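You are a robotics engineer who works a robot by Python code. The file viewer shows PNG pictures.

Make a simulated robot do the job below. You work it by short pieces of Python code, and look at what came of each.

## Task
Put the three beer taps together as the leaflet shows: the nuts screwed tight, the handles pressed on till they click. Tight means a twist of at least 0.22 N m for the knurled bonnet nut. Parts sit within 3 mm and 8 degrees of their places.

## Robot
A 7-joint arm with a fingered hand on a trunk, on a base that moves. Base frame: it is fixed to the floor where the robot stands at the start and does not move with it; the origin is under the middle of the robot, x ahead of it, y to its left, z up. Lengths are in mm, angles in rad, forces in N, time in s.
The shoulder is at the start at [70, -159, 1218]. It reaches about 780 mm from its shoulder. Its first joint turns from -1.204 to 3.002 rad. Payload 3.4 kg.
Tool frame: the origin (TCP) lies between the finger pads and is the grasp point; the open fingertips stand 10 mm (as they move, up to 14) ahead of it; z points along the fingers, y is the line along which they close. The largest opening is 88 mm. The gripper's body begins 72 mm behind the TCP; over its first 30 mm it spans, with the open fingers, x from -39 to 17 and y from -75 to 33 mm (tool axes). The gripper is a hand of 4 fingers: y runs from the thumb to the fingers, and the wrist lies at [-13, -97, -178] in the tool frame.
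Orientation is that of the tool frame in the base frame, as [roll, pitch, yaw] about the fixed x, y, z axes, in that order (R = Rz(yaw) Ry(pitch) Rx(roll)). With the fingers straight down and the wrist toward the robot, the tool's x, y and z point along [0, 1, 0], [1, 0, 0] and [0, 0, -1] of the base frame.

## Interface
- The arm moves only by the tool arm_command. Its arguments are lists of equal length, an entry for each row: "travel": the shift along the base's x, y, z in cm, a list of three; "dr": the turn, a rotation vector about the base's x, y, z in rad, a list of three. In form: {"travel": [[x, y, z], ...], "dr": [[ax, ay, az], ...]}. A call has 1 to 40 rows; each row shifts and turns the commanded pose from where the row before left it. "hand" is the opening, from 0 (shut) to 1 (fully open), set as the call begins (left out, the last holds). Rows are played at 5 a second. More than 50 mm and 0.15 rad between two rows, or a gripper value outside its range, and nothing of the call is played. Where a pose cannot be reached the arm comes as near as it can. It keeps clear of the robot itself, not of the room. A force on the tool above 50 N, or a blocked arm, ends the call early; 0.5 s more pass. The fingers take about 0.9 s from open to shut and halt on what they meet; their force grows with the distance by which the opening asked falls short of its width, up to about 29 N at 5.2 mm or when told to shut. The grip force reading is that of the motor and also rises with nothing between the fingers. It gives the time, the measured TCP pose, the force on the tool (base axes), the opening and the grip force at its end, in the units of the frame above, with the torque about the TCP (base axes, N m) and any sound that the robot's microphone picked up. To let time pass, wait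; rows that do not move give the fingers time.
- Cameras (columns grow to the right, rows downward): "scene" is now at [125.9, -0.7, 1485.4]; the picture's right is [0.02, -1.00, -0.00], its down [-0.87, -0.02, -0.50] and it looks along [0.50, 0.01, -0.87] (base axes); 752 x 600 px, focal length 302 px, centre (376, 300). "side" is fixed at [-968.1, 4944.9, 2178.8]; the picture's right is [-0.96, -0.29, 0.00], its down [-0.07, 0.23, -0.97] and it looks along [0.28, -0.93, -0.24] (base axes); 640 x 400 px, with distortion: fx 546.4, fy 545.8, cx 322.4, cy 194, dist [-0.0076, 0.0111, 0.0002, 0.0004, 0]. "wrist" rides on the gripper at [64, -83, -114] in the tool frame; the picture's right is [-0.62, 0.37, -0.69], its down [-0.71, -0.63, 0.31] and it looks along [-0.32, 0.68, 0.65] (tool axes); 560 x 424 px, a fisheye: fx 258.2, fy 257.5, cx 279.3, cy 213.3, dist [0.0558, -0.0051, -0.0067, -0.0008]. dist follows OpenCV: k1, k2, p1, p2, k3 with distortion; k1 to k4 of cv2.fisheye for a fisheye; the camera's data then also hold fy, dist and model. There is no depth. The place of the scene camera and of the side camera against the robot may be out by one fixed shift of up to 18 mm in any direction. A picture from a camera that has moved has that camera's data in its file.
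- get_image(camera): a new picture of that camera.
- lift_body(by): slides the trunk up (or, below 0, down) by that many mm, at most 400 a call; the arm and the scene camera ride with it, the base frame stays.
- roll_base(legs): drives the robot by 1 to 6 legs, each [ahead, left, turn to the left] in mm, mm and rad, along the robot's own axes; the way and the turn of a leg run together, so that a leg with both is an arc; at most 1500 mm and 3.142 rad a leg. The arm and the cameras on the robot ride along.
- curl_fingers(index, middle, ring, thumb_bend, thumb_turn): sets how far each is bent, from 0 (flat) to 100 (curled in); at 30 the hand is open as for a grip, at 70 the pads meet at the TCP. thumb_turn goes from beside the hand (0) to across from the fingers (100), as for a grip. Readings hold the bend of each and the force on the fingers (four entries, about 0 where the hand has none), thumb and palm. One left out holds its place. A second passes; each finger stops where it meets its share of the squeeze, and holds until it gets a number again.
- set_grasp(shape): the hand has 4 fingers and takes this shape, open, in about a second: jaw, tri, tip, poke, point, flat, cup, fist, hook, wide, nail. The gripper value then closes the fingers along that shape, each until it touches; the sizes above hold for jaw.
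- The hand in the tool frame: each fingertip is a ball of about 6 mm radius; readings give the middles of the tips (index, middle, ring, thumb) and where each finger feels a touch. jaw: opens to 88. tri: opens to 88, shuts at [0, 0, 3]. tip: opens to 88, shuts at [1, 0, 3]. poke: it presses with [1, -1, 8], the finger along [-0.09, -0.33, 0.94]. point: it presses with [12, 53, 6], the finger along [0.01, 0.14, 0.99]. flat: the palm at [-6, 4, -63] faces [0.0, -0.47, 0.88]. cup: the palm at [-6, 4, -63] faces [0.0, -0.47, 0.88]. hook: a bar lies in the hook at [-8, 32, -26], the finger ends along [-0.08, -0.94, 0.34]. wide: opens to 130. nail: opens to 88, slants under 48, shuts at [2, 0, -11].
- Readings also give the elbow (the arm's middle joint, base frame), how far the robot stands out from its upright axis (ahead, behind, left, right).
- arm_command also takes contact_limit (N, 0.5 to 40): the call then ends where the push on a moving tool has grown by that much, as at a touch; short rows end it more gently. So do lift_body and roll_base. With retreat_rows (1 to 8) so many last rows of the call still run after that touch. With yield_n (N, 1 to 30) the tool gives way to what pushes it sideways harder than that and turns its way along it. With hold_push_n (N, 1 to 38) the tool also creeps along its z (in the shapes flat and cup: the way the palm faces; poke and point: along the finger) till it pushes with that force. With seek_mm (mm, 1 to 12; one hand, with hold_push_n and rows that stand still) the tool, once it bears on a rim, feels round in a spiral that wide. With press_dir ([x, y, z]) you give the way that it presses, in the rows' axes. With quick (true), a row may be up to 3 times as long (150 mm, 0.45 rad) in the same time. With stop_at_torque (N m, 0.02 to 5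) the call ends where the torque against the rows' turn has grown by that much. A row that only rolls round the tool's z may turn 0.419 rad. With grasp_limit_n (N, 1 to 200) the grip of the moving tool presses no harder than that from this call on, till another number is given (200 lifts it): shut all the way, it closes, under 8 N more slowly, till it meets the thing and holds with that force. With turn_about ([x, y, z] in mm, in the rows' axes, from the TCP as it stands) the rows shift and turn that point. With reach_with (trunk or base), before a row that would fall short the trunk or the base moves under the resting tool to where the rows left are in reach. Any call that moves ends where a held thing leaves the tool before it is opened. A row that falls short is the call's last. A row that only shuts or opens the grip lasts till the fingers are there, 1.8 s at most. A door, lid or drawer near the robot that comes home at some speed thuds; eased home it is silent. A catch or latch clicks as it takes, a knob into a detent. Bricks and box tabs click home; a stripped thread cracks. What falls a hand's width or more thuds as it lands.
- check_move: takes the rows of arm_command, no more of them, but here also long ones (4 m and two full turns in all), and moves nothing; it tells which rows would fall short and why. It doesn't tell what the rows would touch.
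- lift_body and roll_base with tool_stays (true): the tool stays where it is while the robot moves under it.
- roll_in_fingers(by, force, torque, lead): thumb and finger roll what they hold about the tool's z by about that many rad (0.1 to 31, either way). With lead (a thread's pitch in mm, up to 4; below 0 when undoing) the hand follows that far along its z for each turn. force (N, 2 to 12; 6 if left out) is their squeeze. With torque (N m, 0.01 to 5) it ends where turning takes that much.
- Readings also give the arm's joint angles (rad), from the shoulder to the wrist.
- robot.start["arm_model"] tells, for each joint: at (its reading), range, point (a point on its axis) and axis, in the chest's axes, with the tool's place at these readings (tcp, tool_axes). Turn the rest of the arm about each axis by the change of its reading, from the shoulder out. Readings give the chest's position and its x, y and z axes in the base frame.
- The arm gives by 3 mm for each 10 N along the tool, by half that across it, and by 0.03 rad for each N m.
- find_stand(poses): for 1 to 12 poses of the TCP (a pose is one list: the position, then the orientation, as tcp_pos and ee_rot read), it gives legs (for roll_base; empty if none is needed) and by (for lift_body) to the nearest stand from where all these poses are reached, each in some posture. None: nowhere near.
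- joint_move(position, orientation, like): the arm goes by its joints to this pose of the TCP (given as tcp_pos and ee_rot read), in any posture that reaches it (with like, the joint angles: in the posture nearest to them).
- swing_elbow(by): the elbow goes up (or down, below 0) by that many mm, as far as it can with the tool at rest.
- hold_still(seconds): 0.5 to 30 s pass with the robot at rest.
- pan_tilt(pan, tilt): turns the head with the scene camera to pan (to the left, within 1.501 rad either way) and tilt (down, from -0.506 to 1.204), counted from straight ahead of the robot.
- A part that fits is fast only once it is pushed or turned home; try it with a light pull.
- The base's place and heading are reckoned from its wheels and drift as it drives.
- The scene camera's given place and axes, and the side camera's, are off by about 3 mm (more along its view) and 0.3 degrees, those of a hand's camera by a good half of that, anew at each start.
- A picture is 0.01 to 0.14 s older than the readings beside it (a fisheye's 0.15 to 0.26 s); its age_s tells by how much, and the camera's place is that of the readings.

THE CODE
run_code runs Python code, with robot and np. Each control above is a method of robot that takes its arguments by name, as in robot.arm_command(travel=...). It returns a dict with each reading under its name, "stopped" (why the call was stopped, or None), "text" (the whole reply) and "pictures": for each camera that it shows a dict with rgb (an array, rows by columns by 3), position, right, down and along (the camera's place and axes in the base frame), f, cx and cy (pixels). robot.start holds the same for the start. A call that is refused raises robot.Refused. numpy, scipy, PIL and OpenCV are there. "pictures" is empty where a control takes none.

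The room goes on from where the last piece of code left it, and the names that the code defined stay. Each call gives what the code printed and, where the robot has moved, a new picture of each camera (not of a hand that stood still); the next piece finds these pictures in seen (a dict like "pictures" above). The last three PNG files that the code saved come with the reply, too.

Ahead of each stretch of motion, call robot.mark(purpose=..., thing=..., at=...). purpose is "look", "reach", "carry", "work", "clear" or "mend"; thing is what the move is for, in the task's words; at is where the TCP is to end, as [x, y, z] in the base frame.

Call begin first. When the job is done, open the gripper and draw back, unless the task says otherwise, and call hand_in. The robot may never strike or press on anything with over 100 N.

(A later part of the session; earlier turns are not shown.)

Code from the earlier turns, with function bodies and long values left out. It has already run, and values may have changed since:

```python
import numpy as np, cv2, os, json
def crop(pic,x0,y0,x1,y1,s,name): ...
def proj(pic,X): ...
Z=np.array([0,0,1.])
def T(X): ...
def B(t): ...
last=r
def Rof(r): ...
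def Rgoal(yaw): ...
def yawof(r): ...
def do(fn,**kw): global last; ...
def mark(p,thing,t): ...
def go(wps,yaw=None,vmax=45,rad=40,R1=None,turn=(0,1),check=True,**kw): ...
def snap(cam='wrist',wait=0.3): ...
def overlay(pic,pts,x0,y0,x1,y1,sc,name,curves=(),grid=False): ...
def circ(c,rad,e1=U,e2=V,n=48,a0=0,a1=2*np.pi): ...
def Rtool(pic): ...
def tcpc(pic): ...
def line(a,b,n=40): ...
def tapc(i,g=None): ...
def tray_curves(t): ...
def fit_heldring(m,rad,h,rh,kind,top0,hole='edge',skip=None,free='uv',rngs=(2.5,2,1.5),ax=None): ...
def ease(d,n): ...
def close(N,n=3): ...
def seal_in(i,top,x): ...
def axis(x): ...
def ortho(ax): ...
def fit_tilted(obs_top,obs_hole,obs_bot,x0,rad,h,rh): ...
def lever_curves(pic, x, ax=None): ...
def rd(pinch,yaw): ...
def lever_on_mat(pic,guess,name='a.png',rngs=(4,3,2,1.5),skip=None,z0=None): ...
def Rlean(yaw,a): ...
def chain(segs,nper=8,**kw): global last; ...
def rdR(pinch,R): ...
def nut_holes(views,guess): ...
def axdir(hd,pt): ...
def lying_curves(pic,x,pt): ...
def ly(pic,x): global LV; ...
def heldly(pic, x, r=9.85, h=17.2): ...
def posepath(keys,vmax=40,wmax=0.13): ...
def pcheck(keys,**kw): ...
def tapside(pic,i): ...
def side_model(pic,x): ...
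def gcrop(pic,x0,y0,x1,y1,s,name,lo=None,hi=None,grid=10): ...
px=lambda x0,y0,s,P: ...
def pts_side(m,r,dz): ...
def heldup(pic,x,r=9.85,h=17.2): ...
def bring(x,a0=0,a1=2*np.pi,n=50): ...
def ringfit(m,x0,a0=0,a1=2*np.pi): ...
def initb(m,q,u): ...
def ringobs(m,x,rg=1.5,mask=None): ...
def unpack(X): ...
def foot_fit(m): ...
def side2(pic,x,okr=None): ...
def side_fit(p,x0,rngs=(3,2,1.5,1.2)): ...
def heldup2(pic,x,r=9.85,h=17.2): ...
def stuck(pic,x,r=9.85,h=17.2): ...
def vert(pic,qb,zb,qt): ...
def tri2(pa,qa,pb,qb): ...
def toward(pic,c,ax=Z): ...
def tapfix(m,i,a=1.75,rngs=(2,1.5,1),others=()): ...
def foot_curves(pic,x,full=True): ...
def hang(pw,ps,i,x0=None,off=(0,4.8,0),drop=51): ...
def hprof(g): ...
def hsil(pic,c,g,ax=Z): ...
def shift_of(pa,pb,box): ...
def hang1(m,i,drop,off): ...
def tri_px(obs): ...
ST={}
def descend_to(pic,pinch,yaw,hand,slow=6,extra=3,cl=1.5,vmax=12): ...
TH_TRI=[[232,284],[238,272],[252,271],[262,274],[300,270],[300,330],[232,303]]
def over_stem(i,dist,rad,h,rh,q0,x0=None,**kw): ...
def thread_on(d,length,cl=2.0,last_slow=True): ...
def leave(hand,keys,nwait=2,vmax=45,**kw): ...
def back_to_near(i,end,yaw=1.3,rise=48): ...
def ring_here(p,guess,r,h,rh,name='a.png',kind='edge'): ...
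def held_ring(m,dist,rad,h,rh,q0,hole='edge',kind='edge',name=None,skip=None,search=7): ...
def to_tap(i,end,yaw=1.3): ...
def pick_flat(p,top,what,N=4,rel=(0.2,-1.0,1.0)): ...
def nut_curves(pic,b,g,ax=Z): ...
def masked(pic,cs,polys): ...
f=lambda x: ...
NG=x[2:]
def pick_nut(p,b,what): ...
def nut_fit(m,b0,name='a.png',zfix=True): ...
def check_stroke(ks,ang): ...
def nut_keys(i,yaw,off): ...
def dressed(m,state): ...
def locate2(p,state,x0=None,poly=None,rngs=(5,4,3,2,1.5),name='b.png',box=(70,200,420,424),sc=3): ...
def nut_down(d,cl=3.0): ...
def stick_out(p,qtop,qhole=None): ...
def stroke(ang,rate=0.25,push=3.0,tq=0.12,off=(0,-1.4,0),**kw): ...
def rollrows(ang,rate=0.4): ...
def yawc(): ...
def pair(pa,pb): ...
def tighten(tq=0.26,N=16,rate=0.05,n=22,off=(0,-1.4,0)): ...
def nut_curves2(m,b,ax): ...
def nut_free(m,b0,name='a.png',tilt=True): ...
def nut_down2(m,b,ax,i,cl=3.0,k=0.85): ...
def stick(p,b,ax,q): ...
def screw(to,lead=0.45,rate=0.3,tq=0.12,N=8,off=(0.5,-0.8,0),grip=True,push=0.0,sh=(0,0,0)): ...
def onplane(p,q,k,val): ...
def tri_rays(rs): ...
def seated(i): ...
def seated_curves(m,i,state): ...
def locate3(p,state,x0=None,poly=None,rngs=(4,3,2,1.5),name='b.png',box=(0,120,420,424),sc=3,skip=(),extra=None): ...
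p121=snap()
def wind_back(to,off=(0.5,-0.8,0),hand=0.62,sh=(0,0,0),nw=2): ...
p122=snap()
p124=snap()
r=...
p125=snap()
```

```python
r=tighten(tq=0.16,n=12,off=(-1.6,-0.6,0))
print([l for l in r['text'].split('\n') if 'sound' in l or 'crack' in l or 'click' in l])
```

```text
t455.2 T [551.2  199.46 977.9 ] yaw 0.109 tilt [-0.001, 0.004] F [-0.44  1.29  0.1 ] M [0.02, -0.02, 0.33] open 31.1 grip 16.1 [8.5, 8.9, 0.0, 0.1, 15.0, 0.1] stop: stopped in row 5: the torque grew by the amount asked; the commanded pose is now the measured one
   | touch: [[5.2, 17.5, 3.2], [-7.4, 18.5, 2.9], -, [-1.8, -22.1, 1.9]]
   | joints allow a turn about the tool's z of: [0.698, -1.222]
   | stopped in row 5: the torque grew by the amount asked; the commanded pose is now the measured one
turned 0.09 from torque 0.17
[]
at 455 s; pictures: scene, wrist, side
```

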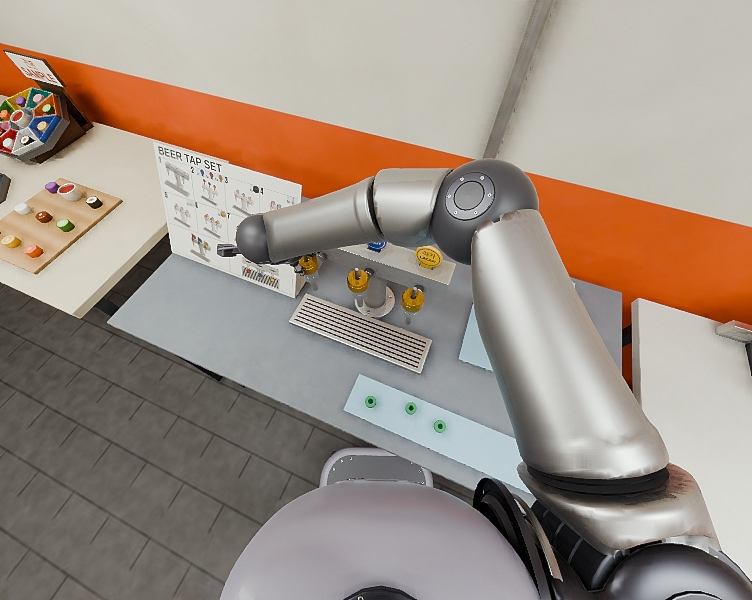

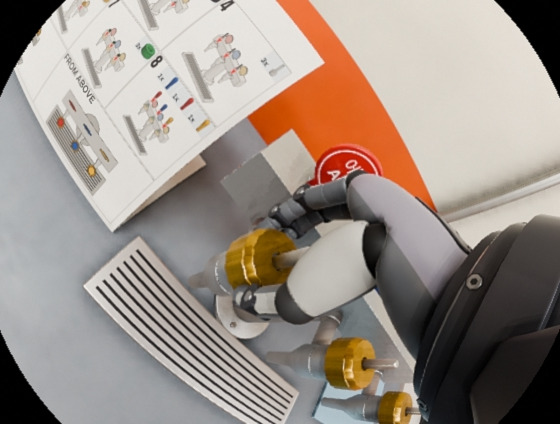

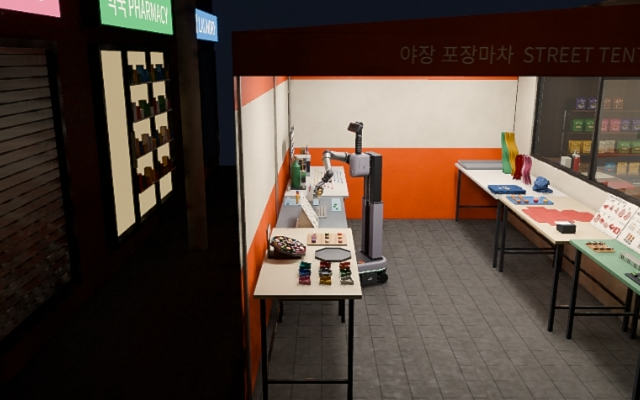

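```python
s=snap('scene',0);crop(s,350,380,470,450,9,'a.png');crop(p125,120,20,180,80,12,'b.png')
GC={1:np.array([377,-12.]),2:np.array([396,-102.]),3:np.array([383,-172.])}
P0=T(last['tcp_pos']);y0=yawc()
def ok_(keys,extra=(),**kw):
    tr,dr,PP=posepath(keys,**kw);tr=tr+[(B(np.array(e,float))/10).tolist() for e in extra];dr=dr+[[0,0,0]]*len(extra)
    t=robot.check_move(travel=tr,dr=dr)['text'];return t.split('\n')[0][:200],PP
for yw in (0.5,0.9,1.15,1.3,1.5):
    end=rdR(np.r_[GC[1],802.],Rgoal(yw));f=lambda a:y0+a*(yw-y0)
    keys=[(P0+[0,0,28],y0,0),(P0+[-12,-5,55],f(.08),0),((490,150,1015),f(.35),0),((440,75,925),f(.7),0),(end+[12,16,35],f(.97),0),(end,yw,0)]
    t,PP=ok_(keys,extra=[[0,0,-22]],vmax=45);print(yw,t)
print(PP.round(0).tolist())
```

```text
0.5 every row is in reach
0.9 would fall short: row 10, 11, 12, 13 (row 10: joint 5 at its end (1 is at the shoulder); short by 10.0 mm and 0.035 rad; another posture of the arm reaches the last pose; with reach_with the robot loo
1.15 would fall short: row 10, 11, 12, 13 (row 10: joint 5 at its end (1 is at the shoulder); short by 31.0 mm and 0.052 rad; another posture of the arm reaches the last pose; with reach_with the robot loo
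1.3 every row is in reach
1.5 every row is in reach
[[551.0, 199.0, 978.0], [552.0, 200.0, 996.0], [544.0, 197.0, 1026.0], [529.0, 188.0, 1041.0], [512.0, 174.0, 1038.0], [494.0, 155.0, 1020.0], [479.0, 135.0, 996.0], [466.0, 115.0, 972.0], [453.0, 96.0, 948.0], [440.0, 75.0, 925.0], [425.0, 53.0, 902.0], [408.0, 28.0, 877.0], [391.0, 4.0, 843.0], [381.0, -8.0, 818.0], [377.0, -14.0, 804.0]]
at 455 s; pictures: scene, wrist, side, a.png, b.png
```

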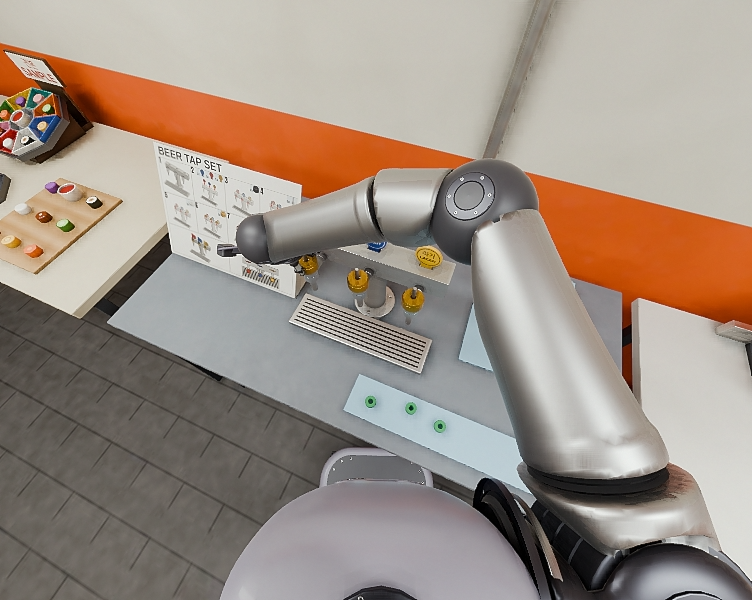

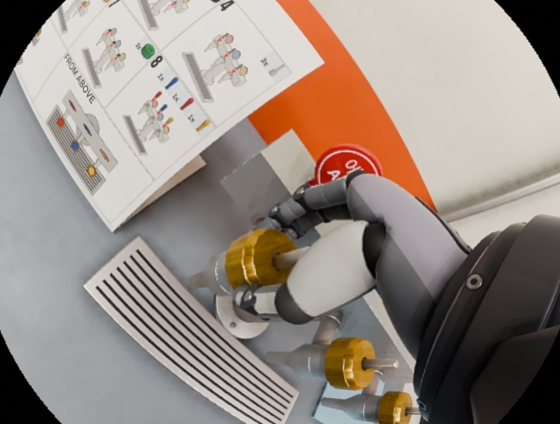

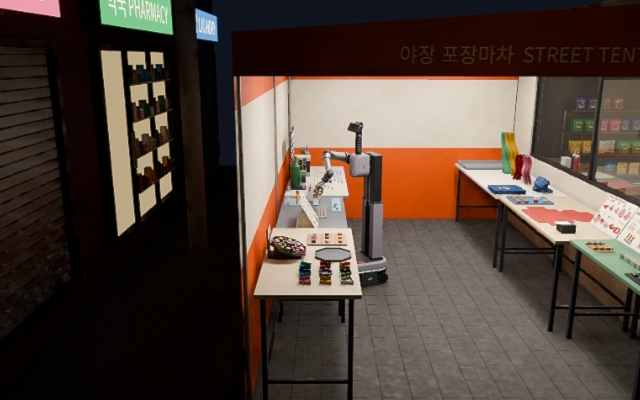

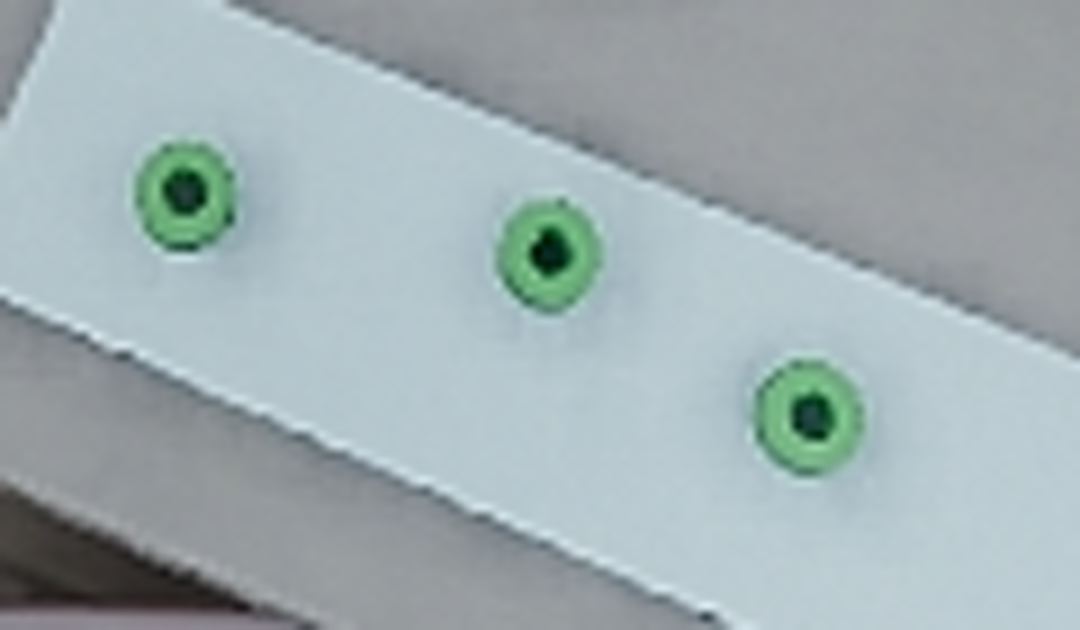

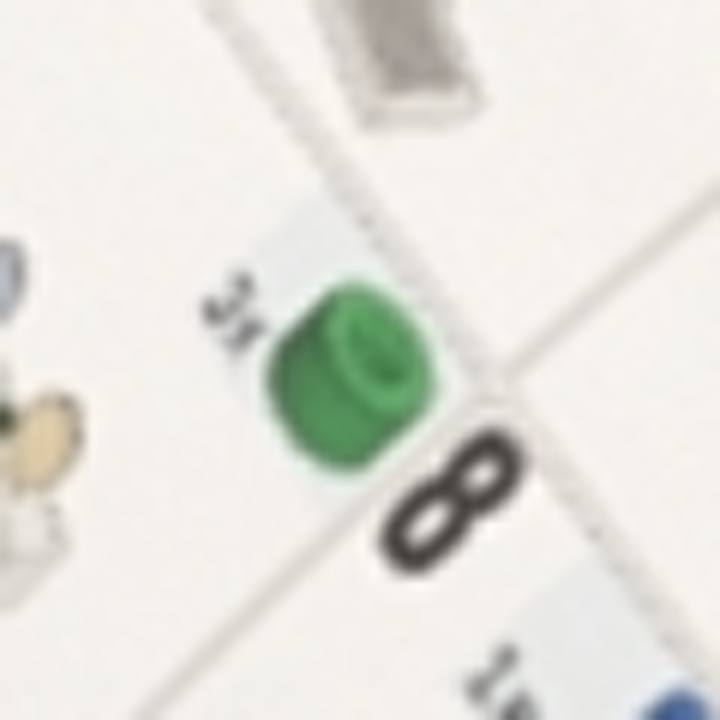

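```python
yw=1.4;end=rdR(np.r_[GC[1],803.],Rgoal(yw));f=lambda a:y0+a*(yw-y0)
keys=[(P0+[0,-1,28],y0,0),(P0+[-12,-6,57],f(.08),0),((490,150,1015),f(.35),0),((440,75,925),f(.7),0),(end+[12,16,35],f(.97),0),(end,yw,0)]
mark('reach','first green collar',end)
leave(0.62,keys)
p126=snap();crop(p126,170,190,330,330,6,'b.png')
top=ring_here(p126,GC[1],12,11.5,5.5)
```

```text
[[551.0, 199.0, 978.0], [552.0, 199.0, 995.0], [545.0, 196.0, 1026.0], [529.0, 188.0, 1044.0], [512.0, 174.0, 1041.0], [494.0, 155.0, 1021.0], [478.0, 135.0, 995.0], [465.0, 115.0, 970.0], [453.0, 95.0, 946.0], [439.0, 73.0, 923.0], [423.0, 50.0, 900.0], [406.0, 26.0, 874.0], [390.0, 3.0, 842.0], [381.0, -9.0, 818.0], [377.0, -14.0, 805.0]]
t459.9 T [377.05 -15.83 805.4 ] yaw 1.388 tilt [-0.006, 0.001] F [-0.16  0.15 -0.2 ] M [-0.01, -0.03, -0.04] open 54.4 grip 0.0 [0.0, 0.0, 0.1, 0.0, 0.0, 0.0] stop: None
   | joints allow a turn about the tool's z of: [0.0, -4.538]
top [376.57 -13.19 779.  ] rel [ -1.02   0.44 -23.03]
at 460 s; pictures: scene, wrist, side, b.png, a.png
```

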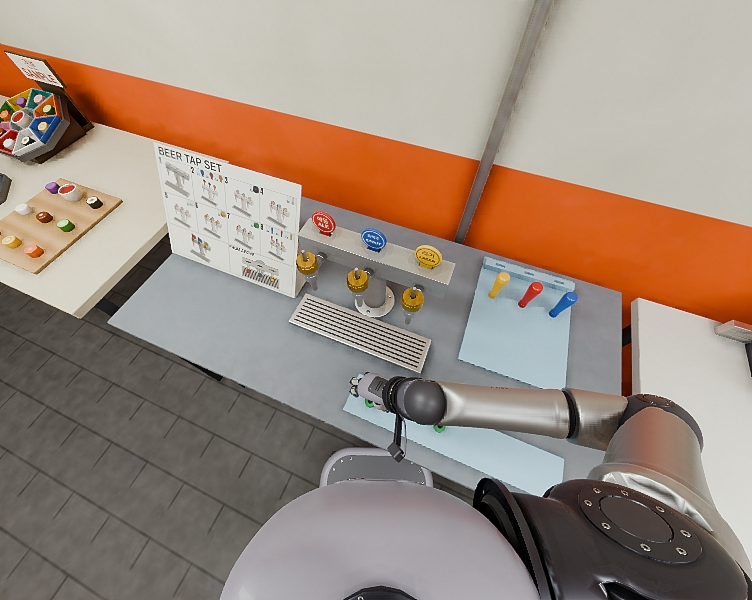

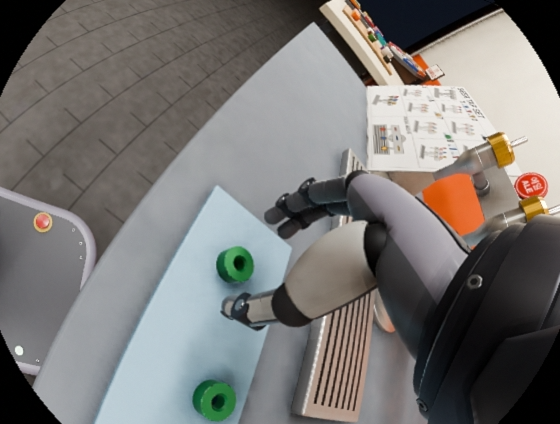

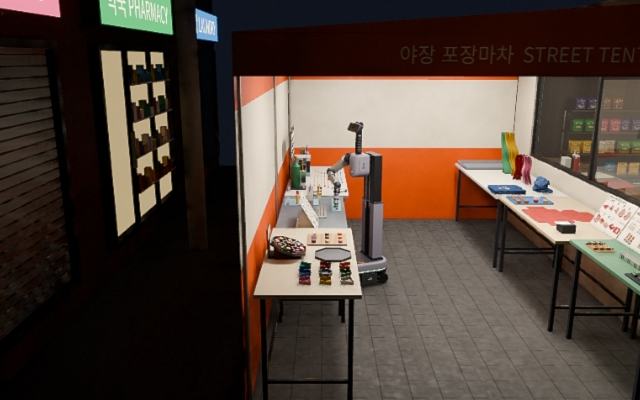

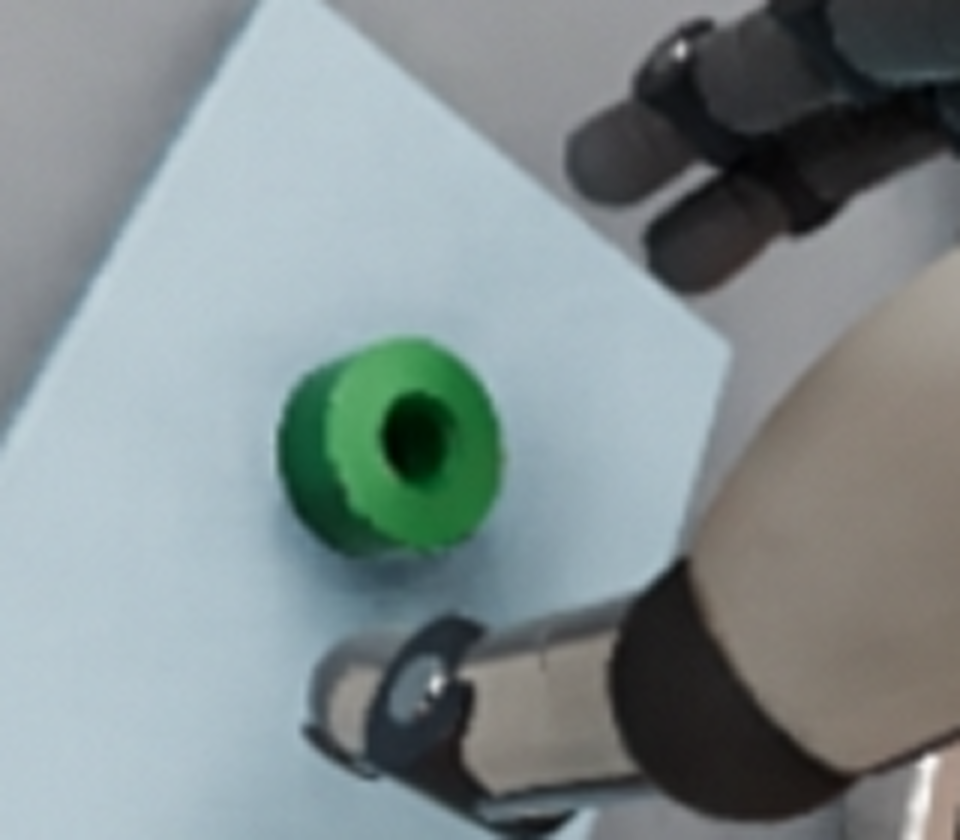

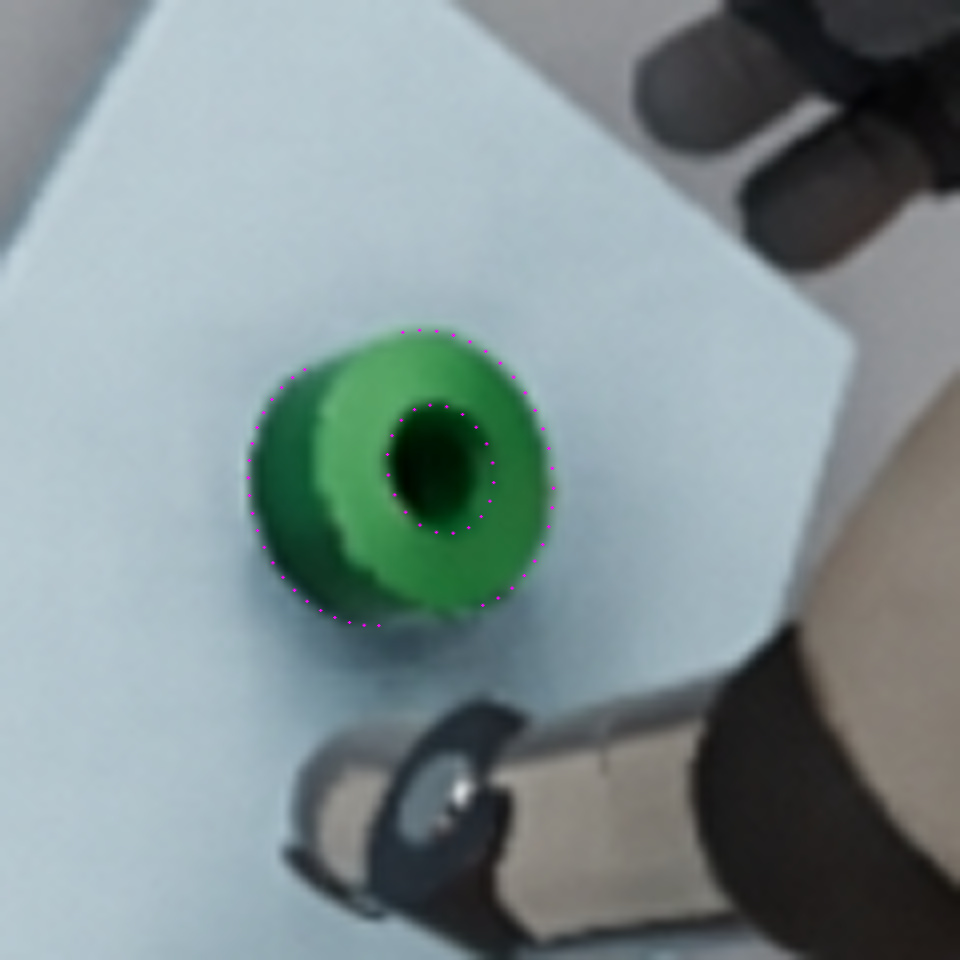

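```python
def pick_collar(p,top,what,N=5,rel=(0.2,-1.2,-2.8)):
    P0=T(last['tcp_pos']);tgt=top-T(Rtool(p)@np.array(rel));d=tgt-tcpc(p);mark('reach',what,P0+d)
    go([P0+[d[0]*.9,d[1]*.9,d[2]*.5],P0+d],vmax=9,rad=8,hand=0.45)
    close(N)
pick_collar(p126,top,'first green collar')
p127=snap();crop(p127,205,205,315,315,9,'b.png')
c=fit_heldring(p127,12,11.5,5.3,'edge',tcpc(p127)+T(Rtool(p127)@np.array([0.2,-1.2,-2.8])),skip=TH_TRI,rngs=(4,3,2,1.5)) if False else None
print(TH_TRI)
o=tcpc(p127)+T(Rtool(p127)@np.array([0.2,-1.2,-2.8]));dist=np.linalg.norm(B(o)-p127['position']);q0=proj(p127,B(o));print(dist,q0,tcpc(p127))
c=held_ring(p127,dist,12,11.5,5.2,q0,name='a.png')
```

```text
t462.3 T [376.42 -13.44 779.5 ] yaw 1.387 tilt [-0.001, 0.005] F [ 0.32 -0.31 -0.3 ] M [0.02, -0.02, 0.0] open 39.7 grip 0.1 [0.1, 0.1, 0.0, 0.0, 0.0, 0.0] stop: None
   | joints allow a turn about the tool's z of: [0.0, -4.363]
t464.2 T [376.64 -13.4  779.7 ] yaw 1.387 tilt [-0.001, 0.005] F [1.32 0.54 0.8 ] M [-0.06, 0.0, 0.01] open 15.9 grip 3.2 [2.2, 2.5, 0.0, 0.0, 4.7, 0.0] stop: None
   | mean force: [-0.22, -0.13, 0.06]
   | touch: [[5.1, 10.1, 4.0], [-4.8, 11.2, 1.9], -, [0.4, -13.0, 3.3]]
   | joints allow a turn about the tool's z of: [0.0, -4.363]
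   tips [[8.4, 13.1, 4.4], [-7.3, 15.7, 2.4], [-21.3, -6.2, -52.2], [0.5, -17.2, 2.4]]
[[232, 284], [238, 272], [252, 271], [262, 274], [300, 270], [300, 330], [232, 303]]
155.43814564029321 [264.69 258.54] [376.62 -11.84 777.22]
held [376.14 -13.93 779.38] px [263.49 259.99] dims [-0.02  0.04  0.24] tool [ 0.09 -2.13 -2.17]
at 464 s; pictures: scene, wrist, side, b.png, a.png
```

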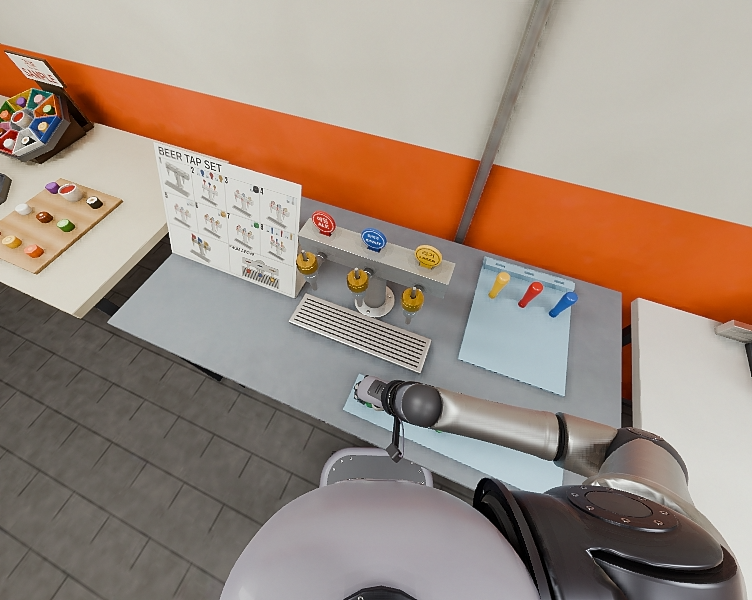

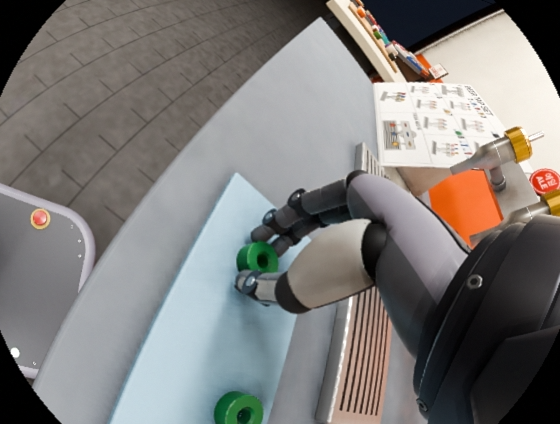

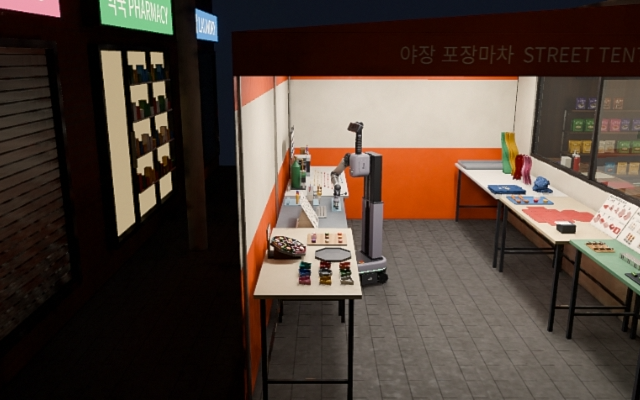

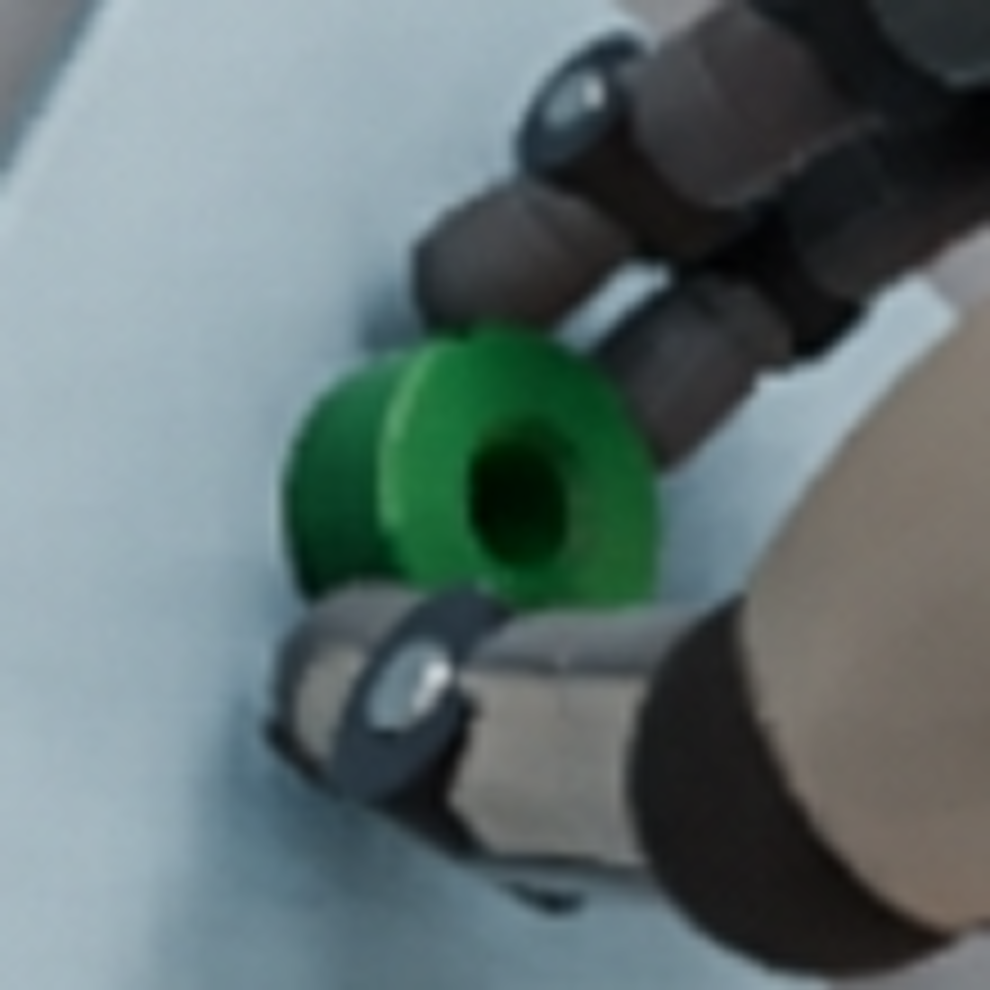

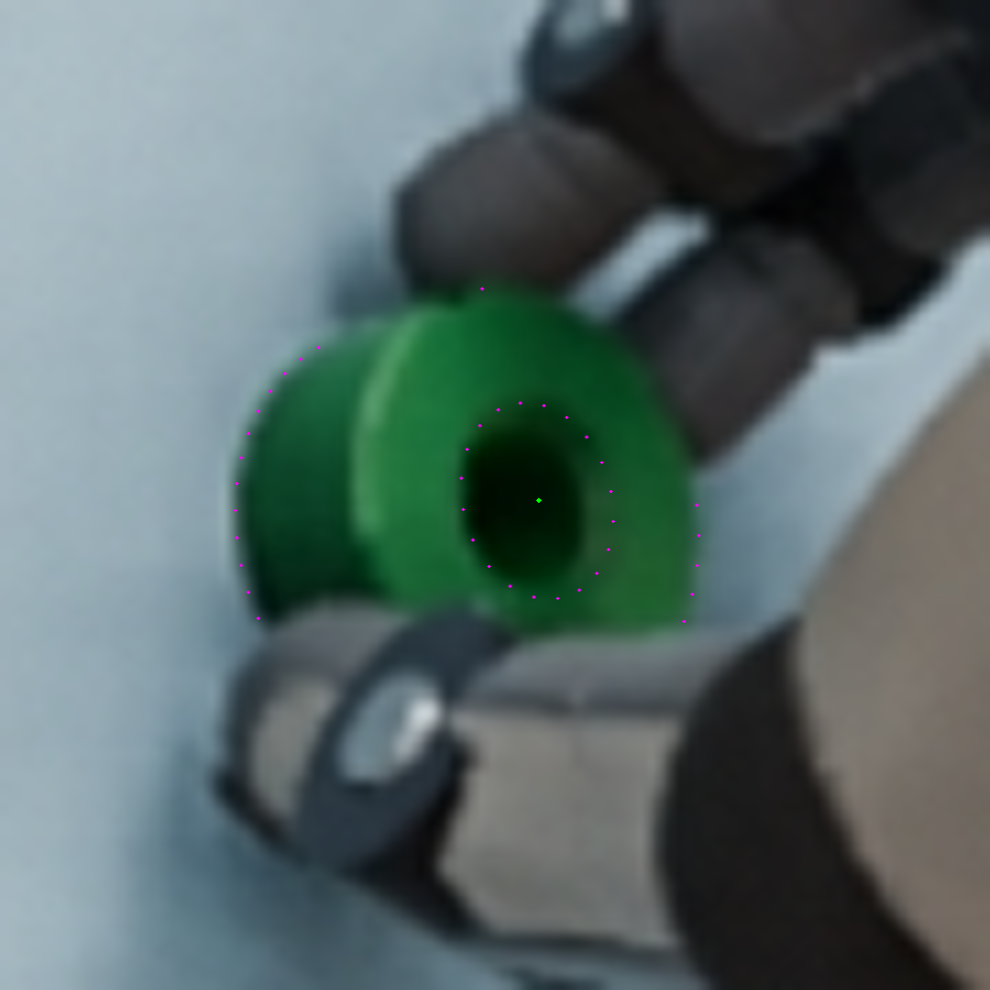

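```python
COFF=np.array([0.1,-2.1,9.3]) # bottom centre in the pinch frame
def collar_keys(i,yaw,off,gap=9):
    P0=T(last['tcp_pos']);y0=yawof(last);Rt=Rgoal(yaw);end=rdR(ST[i]+[0.5,-2,gap]-T(Rt@off),Rt)
    if i==1:ks=[(P0+[4,5,30],y0,0),((415,35,875),yaw,0),((470,120,985),yaw,0),((518,172,1048),yaw,0)]
    elif i==2:ks=[(P0+[6,5,28],y0,0),((445,-50,880),yaw,0),((485,15,990),yaw,0),((522,60,1048),yaw,0)]
    else:ks=[(P0+[8,3,22],y0,0),((475,-150,880),yaw,0),((510,-105,1000),yaw,0),((532,-58,1048),yaw,0)]
    return ks+[(end,yaw,0)]
ks=collar_keys(1,1.4,COFF);t,PP=ok_(ks,extra=[[0,0,-20]]*2,vmax=42);print(t);print(PP.round(0).tolist())
assert t.startswith('every')
mark('carry','first green collar to tap 1',ks[-1][0]+[0,0,-38])
tr,dr,PP=posepath(ks,vmax=42);do('arm_command',travel=tr,dr=dr)
p128=snap()
POLY_COL=np.array([[232,262],[238,240],[252,222],[262,205],[300,182],[356,166],[420,194],[478,240],[560,205],[560,424],[408,424],[410,350],[376,290],[300,320],[255,312],[230,290]],np.int32)
m,x=locate3(p128,{1:'n',2:'n',3:'n'},poly=POLY_COL,box=(100,150,420,424),rngs=(5,4,3,2,1.5))
c=held_ring(m,155.7,12,11.5,5.2,(263.5,260),name='a.png');d=ST[1]-(c-[0,0,11.5]);print('bottom to stem top',d)
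```

```text
every row is in reach
[[377.0, -13.0, 780.0], [378.0, -11.0, 795.0], [385.0, -3.0, 825.0], [402.0, 17.0, 855.0], [419.0, 41.0, 882.0], [435.0, 65.0, 909.0], [450.0, 88.0, 938.0], [463.0, 110.0, 969.0], [477.0, 129.0, 1001.0], [493.0, 149.0, 1031.0], [519.0, 173.0, 1048.0], [539.0, 188.0, 1041.0], [549.0, 195.0, 1036.0]]
t467.7 T [ 550.3   195.14 1034.6 ] yaw 1.405 tilt [0.007, -0.001] F [-0.15 -0.48 -0.3 ] M [-0.02, -0.02, 0.0] open 17.3 grip 4.0 [1.5, 2.4, 0.0, 0.0, 3.5, 0.0] stop: None
   | touch: [[4.3, 10.0, 3.5], [-6.4, 10.7, 2.8], -, [-1.2, -13.5, 3.2]]
   | joints allow a turn about the tool's z of: [2.094, -1.222]
fit [-0.58  2.72 -1.37  0.   -0.01  0.  ] med px 0.20
corr [-0.58  2.72 -1.37] [-0.67 -6.61  2.28] pinch [ 549.2   198.37 1031.96]
held [ 549.74  195.86 1034.19] px [264.48 261.43] dims [-0.06  0.07  0.63] tool [-0.97 -2.39 -2.22]
bottom to stem top [-1.64  0.95 -7.41]
at 468 s; pictures: scene, wrist, side, b.png, a.png
```

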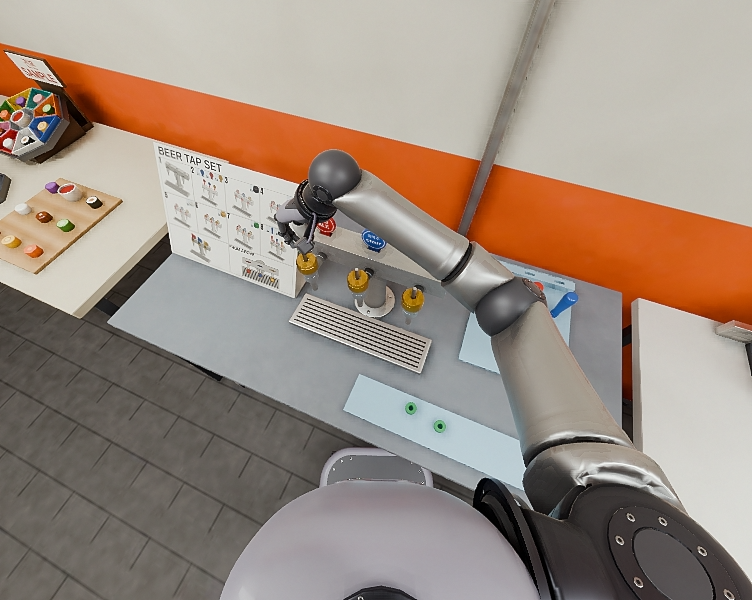

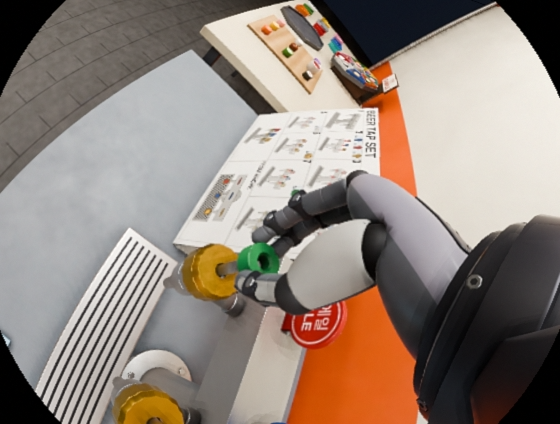

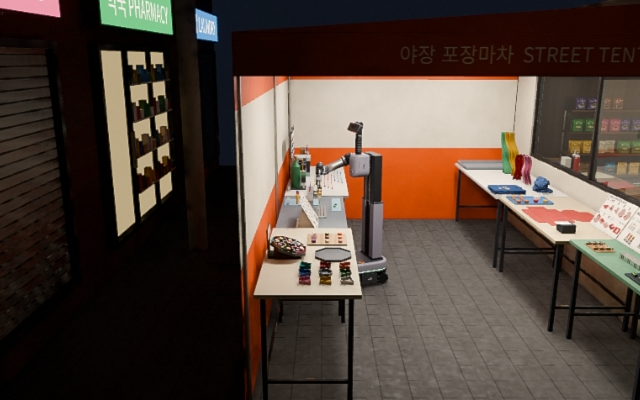

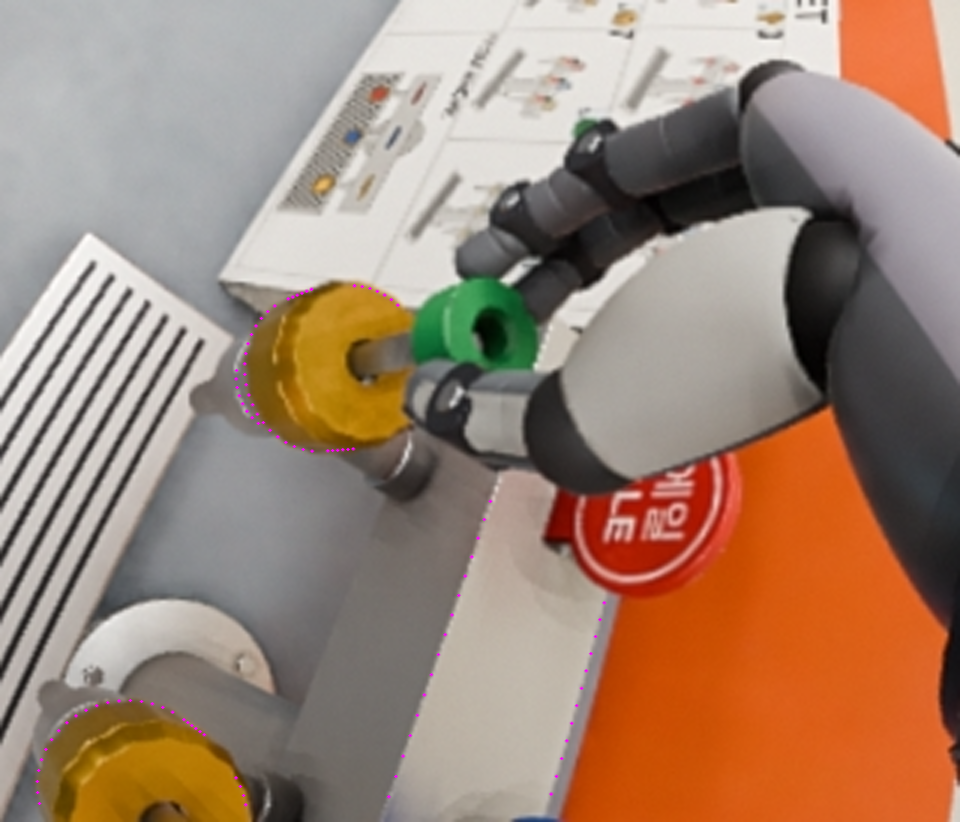

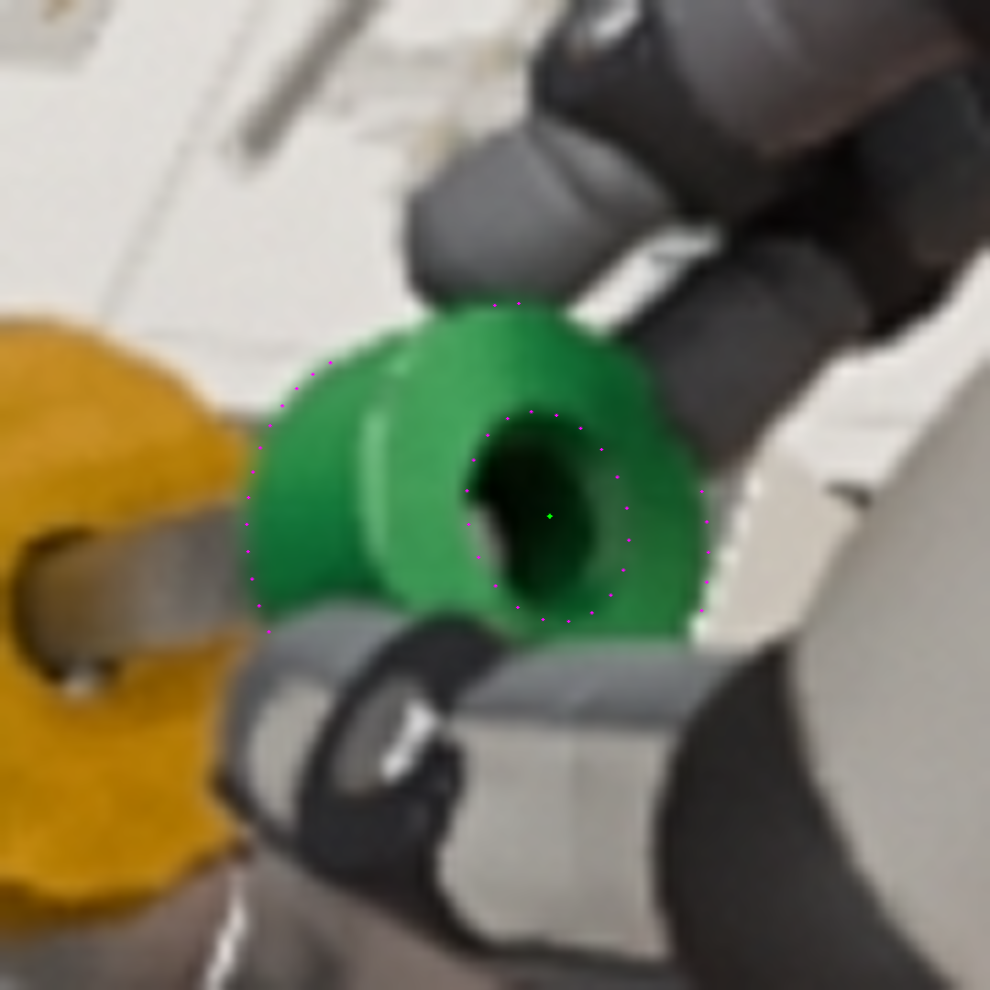

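```python
def stem_view(m,i,name='a.png',box=(170,225,280,315),sc=10):
    d,s_=toward(m,B(ST[i]));c=B(seated(i))+NG[3]*Z
    cs=[line(c+sg*4*s_,B(ST[i])-2*Z+sg*4*s_,14) for sg in(1,-1)]+[circ(c,NG[4],d,s_,20,0,2*np.pi),circ(c,NG[2],d,s_,40,0,2*np.pi),circ(c-NG[3]*Z,NG[0],d,s_,20,-1.4,1.4)]
    overlay(m,[B(ST[i])],*box,sc,name,cs)
stem_view(m,1);print(ST,[tapc(i) for i in(1,2,3)])
```

```text
{1: array([ 548.11,  196.81, 1015.28]), 2: array([ 546.41,   82.45, 1015.48]), 3: array([ 545.24,  -32.52, 1015.42])} [array([548.28, 196.66, 974.22]), array([546.51,  81.75, 974.22]), array([544.74, -33.17, 974.22])]
at 468 s; pictures: a.png
```

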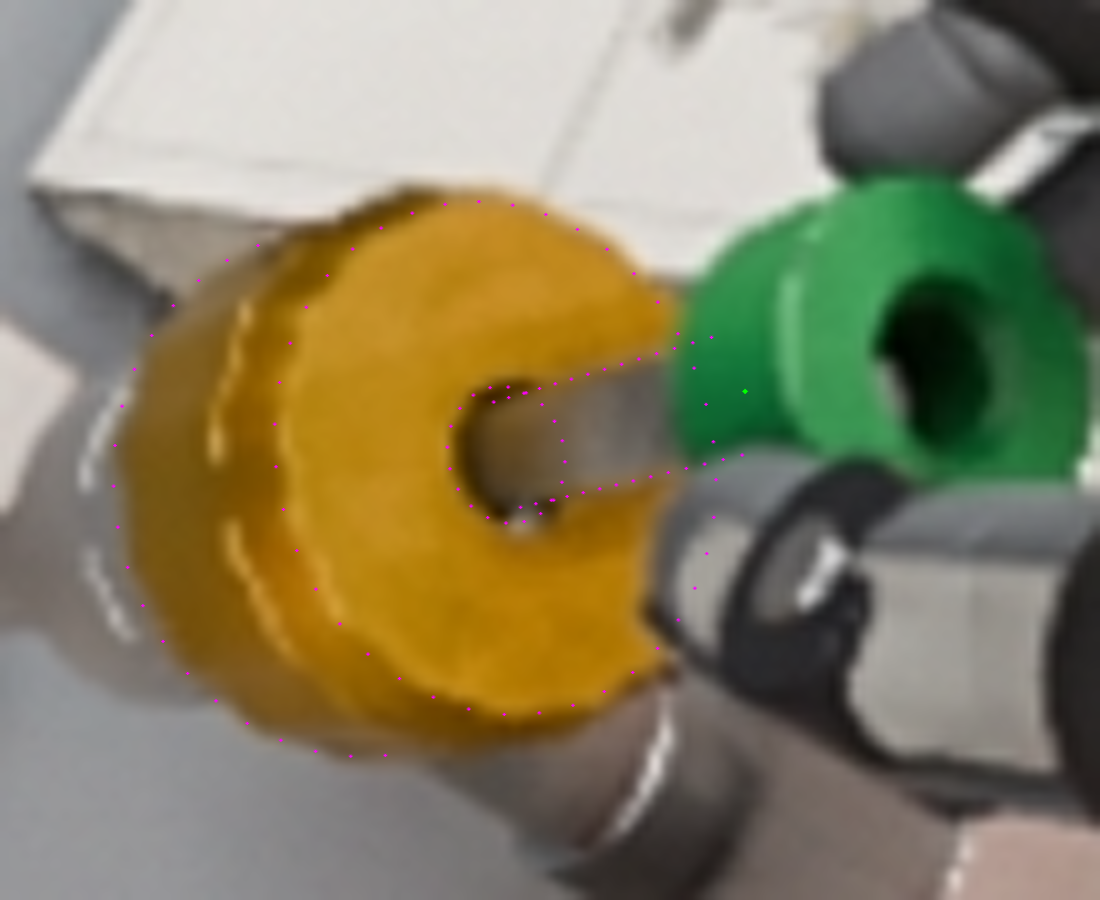

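```python
z0=T(last['tcp_pos'])[2]
r=thread_on(d+[0.25,0.15,0],31.0);print('went down',z0-T(last['tcp_pos'])[2],'of',-d[2]+29.5)
p129=snap();crop(p129,190,200,320,320,8,'a.png')
```

```text
t471.1 T [547.65 193.65 998.8 ] yaw 1.405 tilt [0.007, -0.001] F [-0.62  0.71  0.7 ] M [0.01, -0.01, -0.03] open 19.3 grip 3.8 [1.5, 2.9, 0.1, 0.0, 3.9, 0.0] stop: stopped in row 13: the force on the tool changed by as much as was asked; the commanded pose now lies on the row's line, as far along as the tool got
   | touch: [[5.1, 10.3, 2.3], [-5.4, 10.7, 3.3], -, [-2.2, -13.4, 2.4]]
   | joints allow a turn about the tool's z of: [2.094, -1.222]
   | stopped in row 13: the force on the tool changed by as much as was asked; the commanded pose now lies on the row's line, as far along as the tool got
went down 35.799999999999955 of 36.912411928446545
at 471 s; pictures: scene, wrist, side, a.png
```

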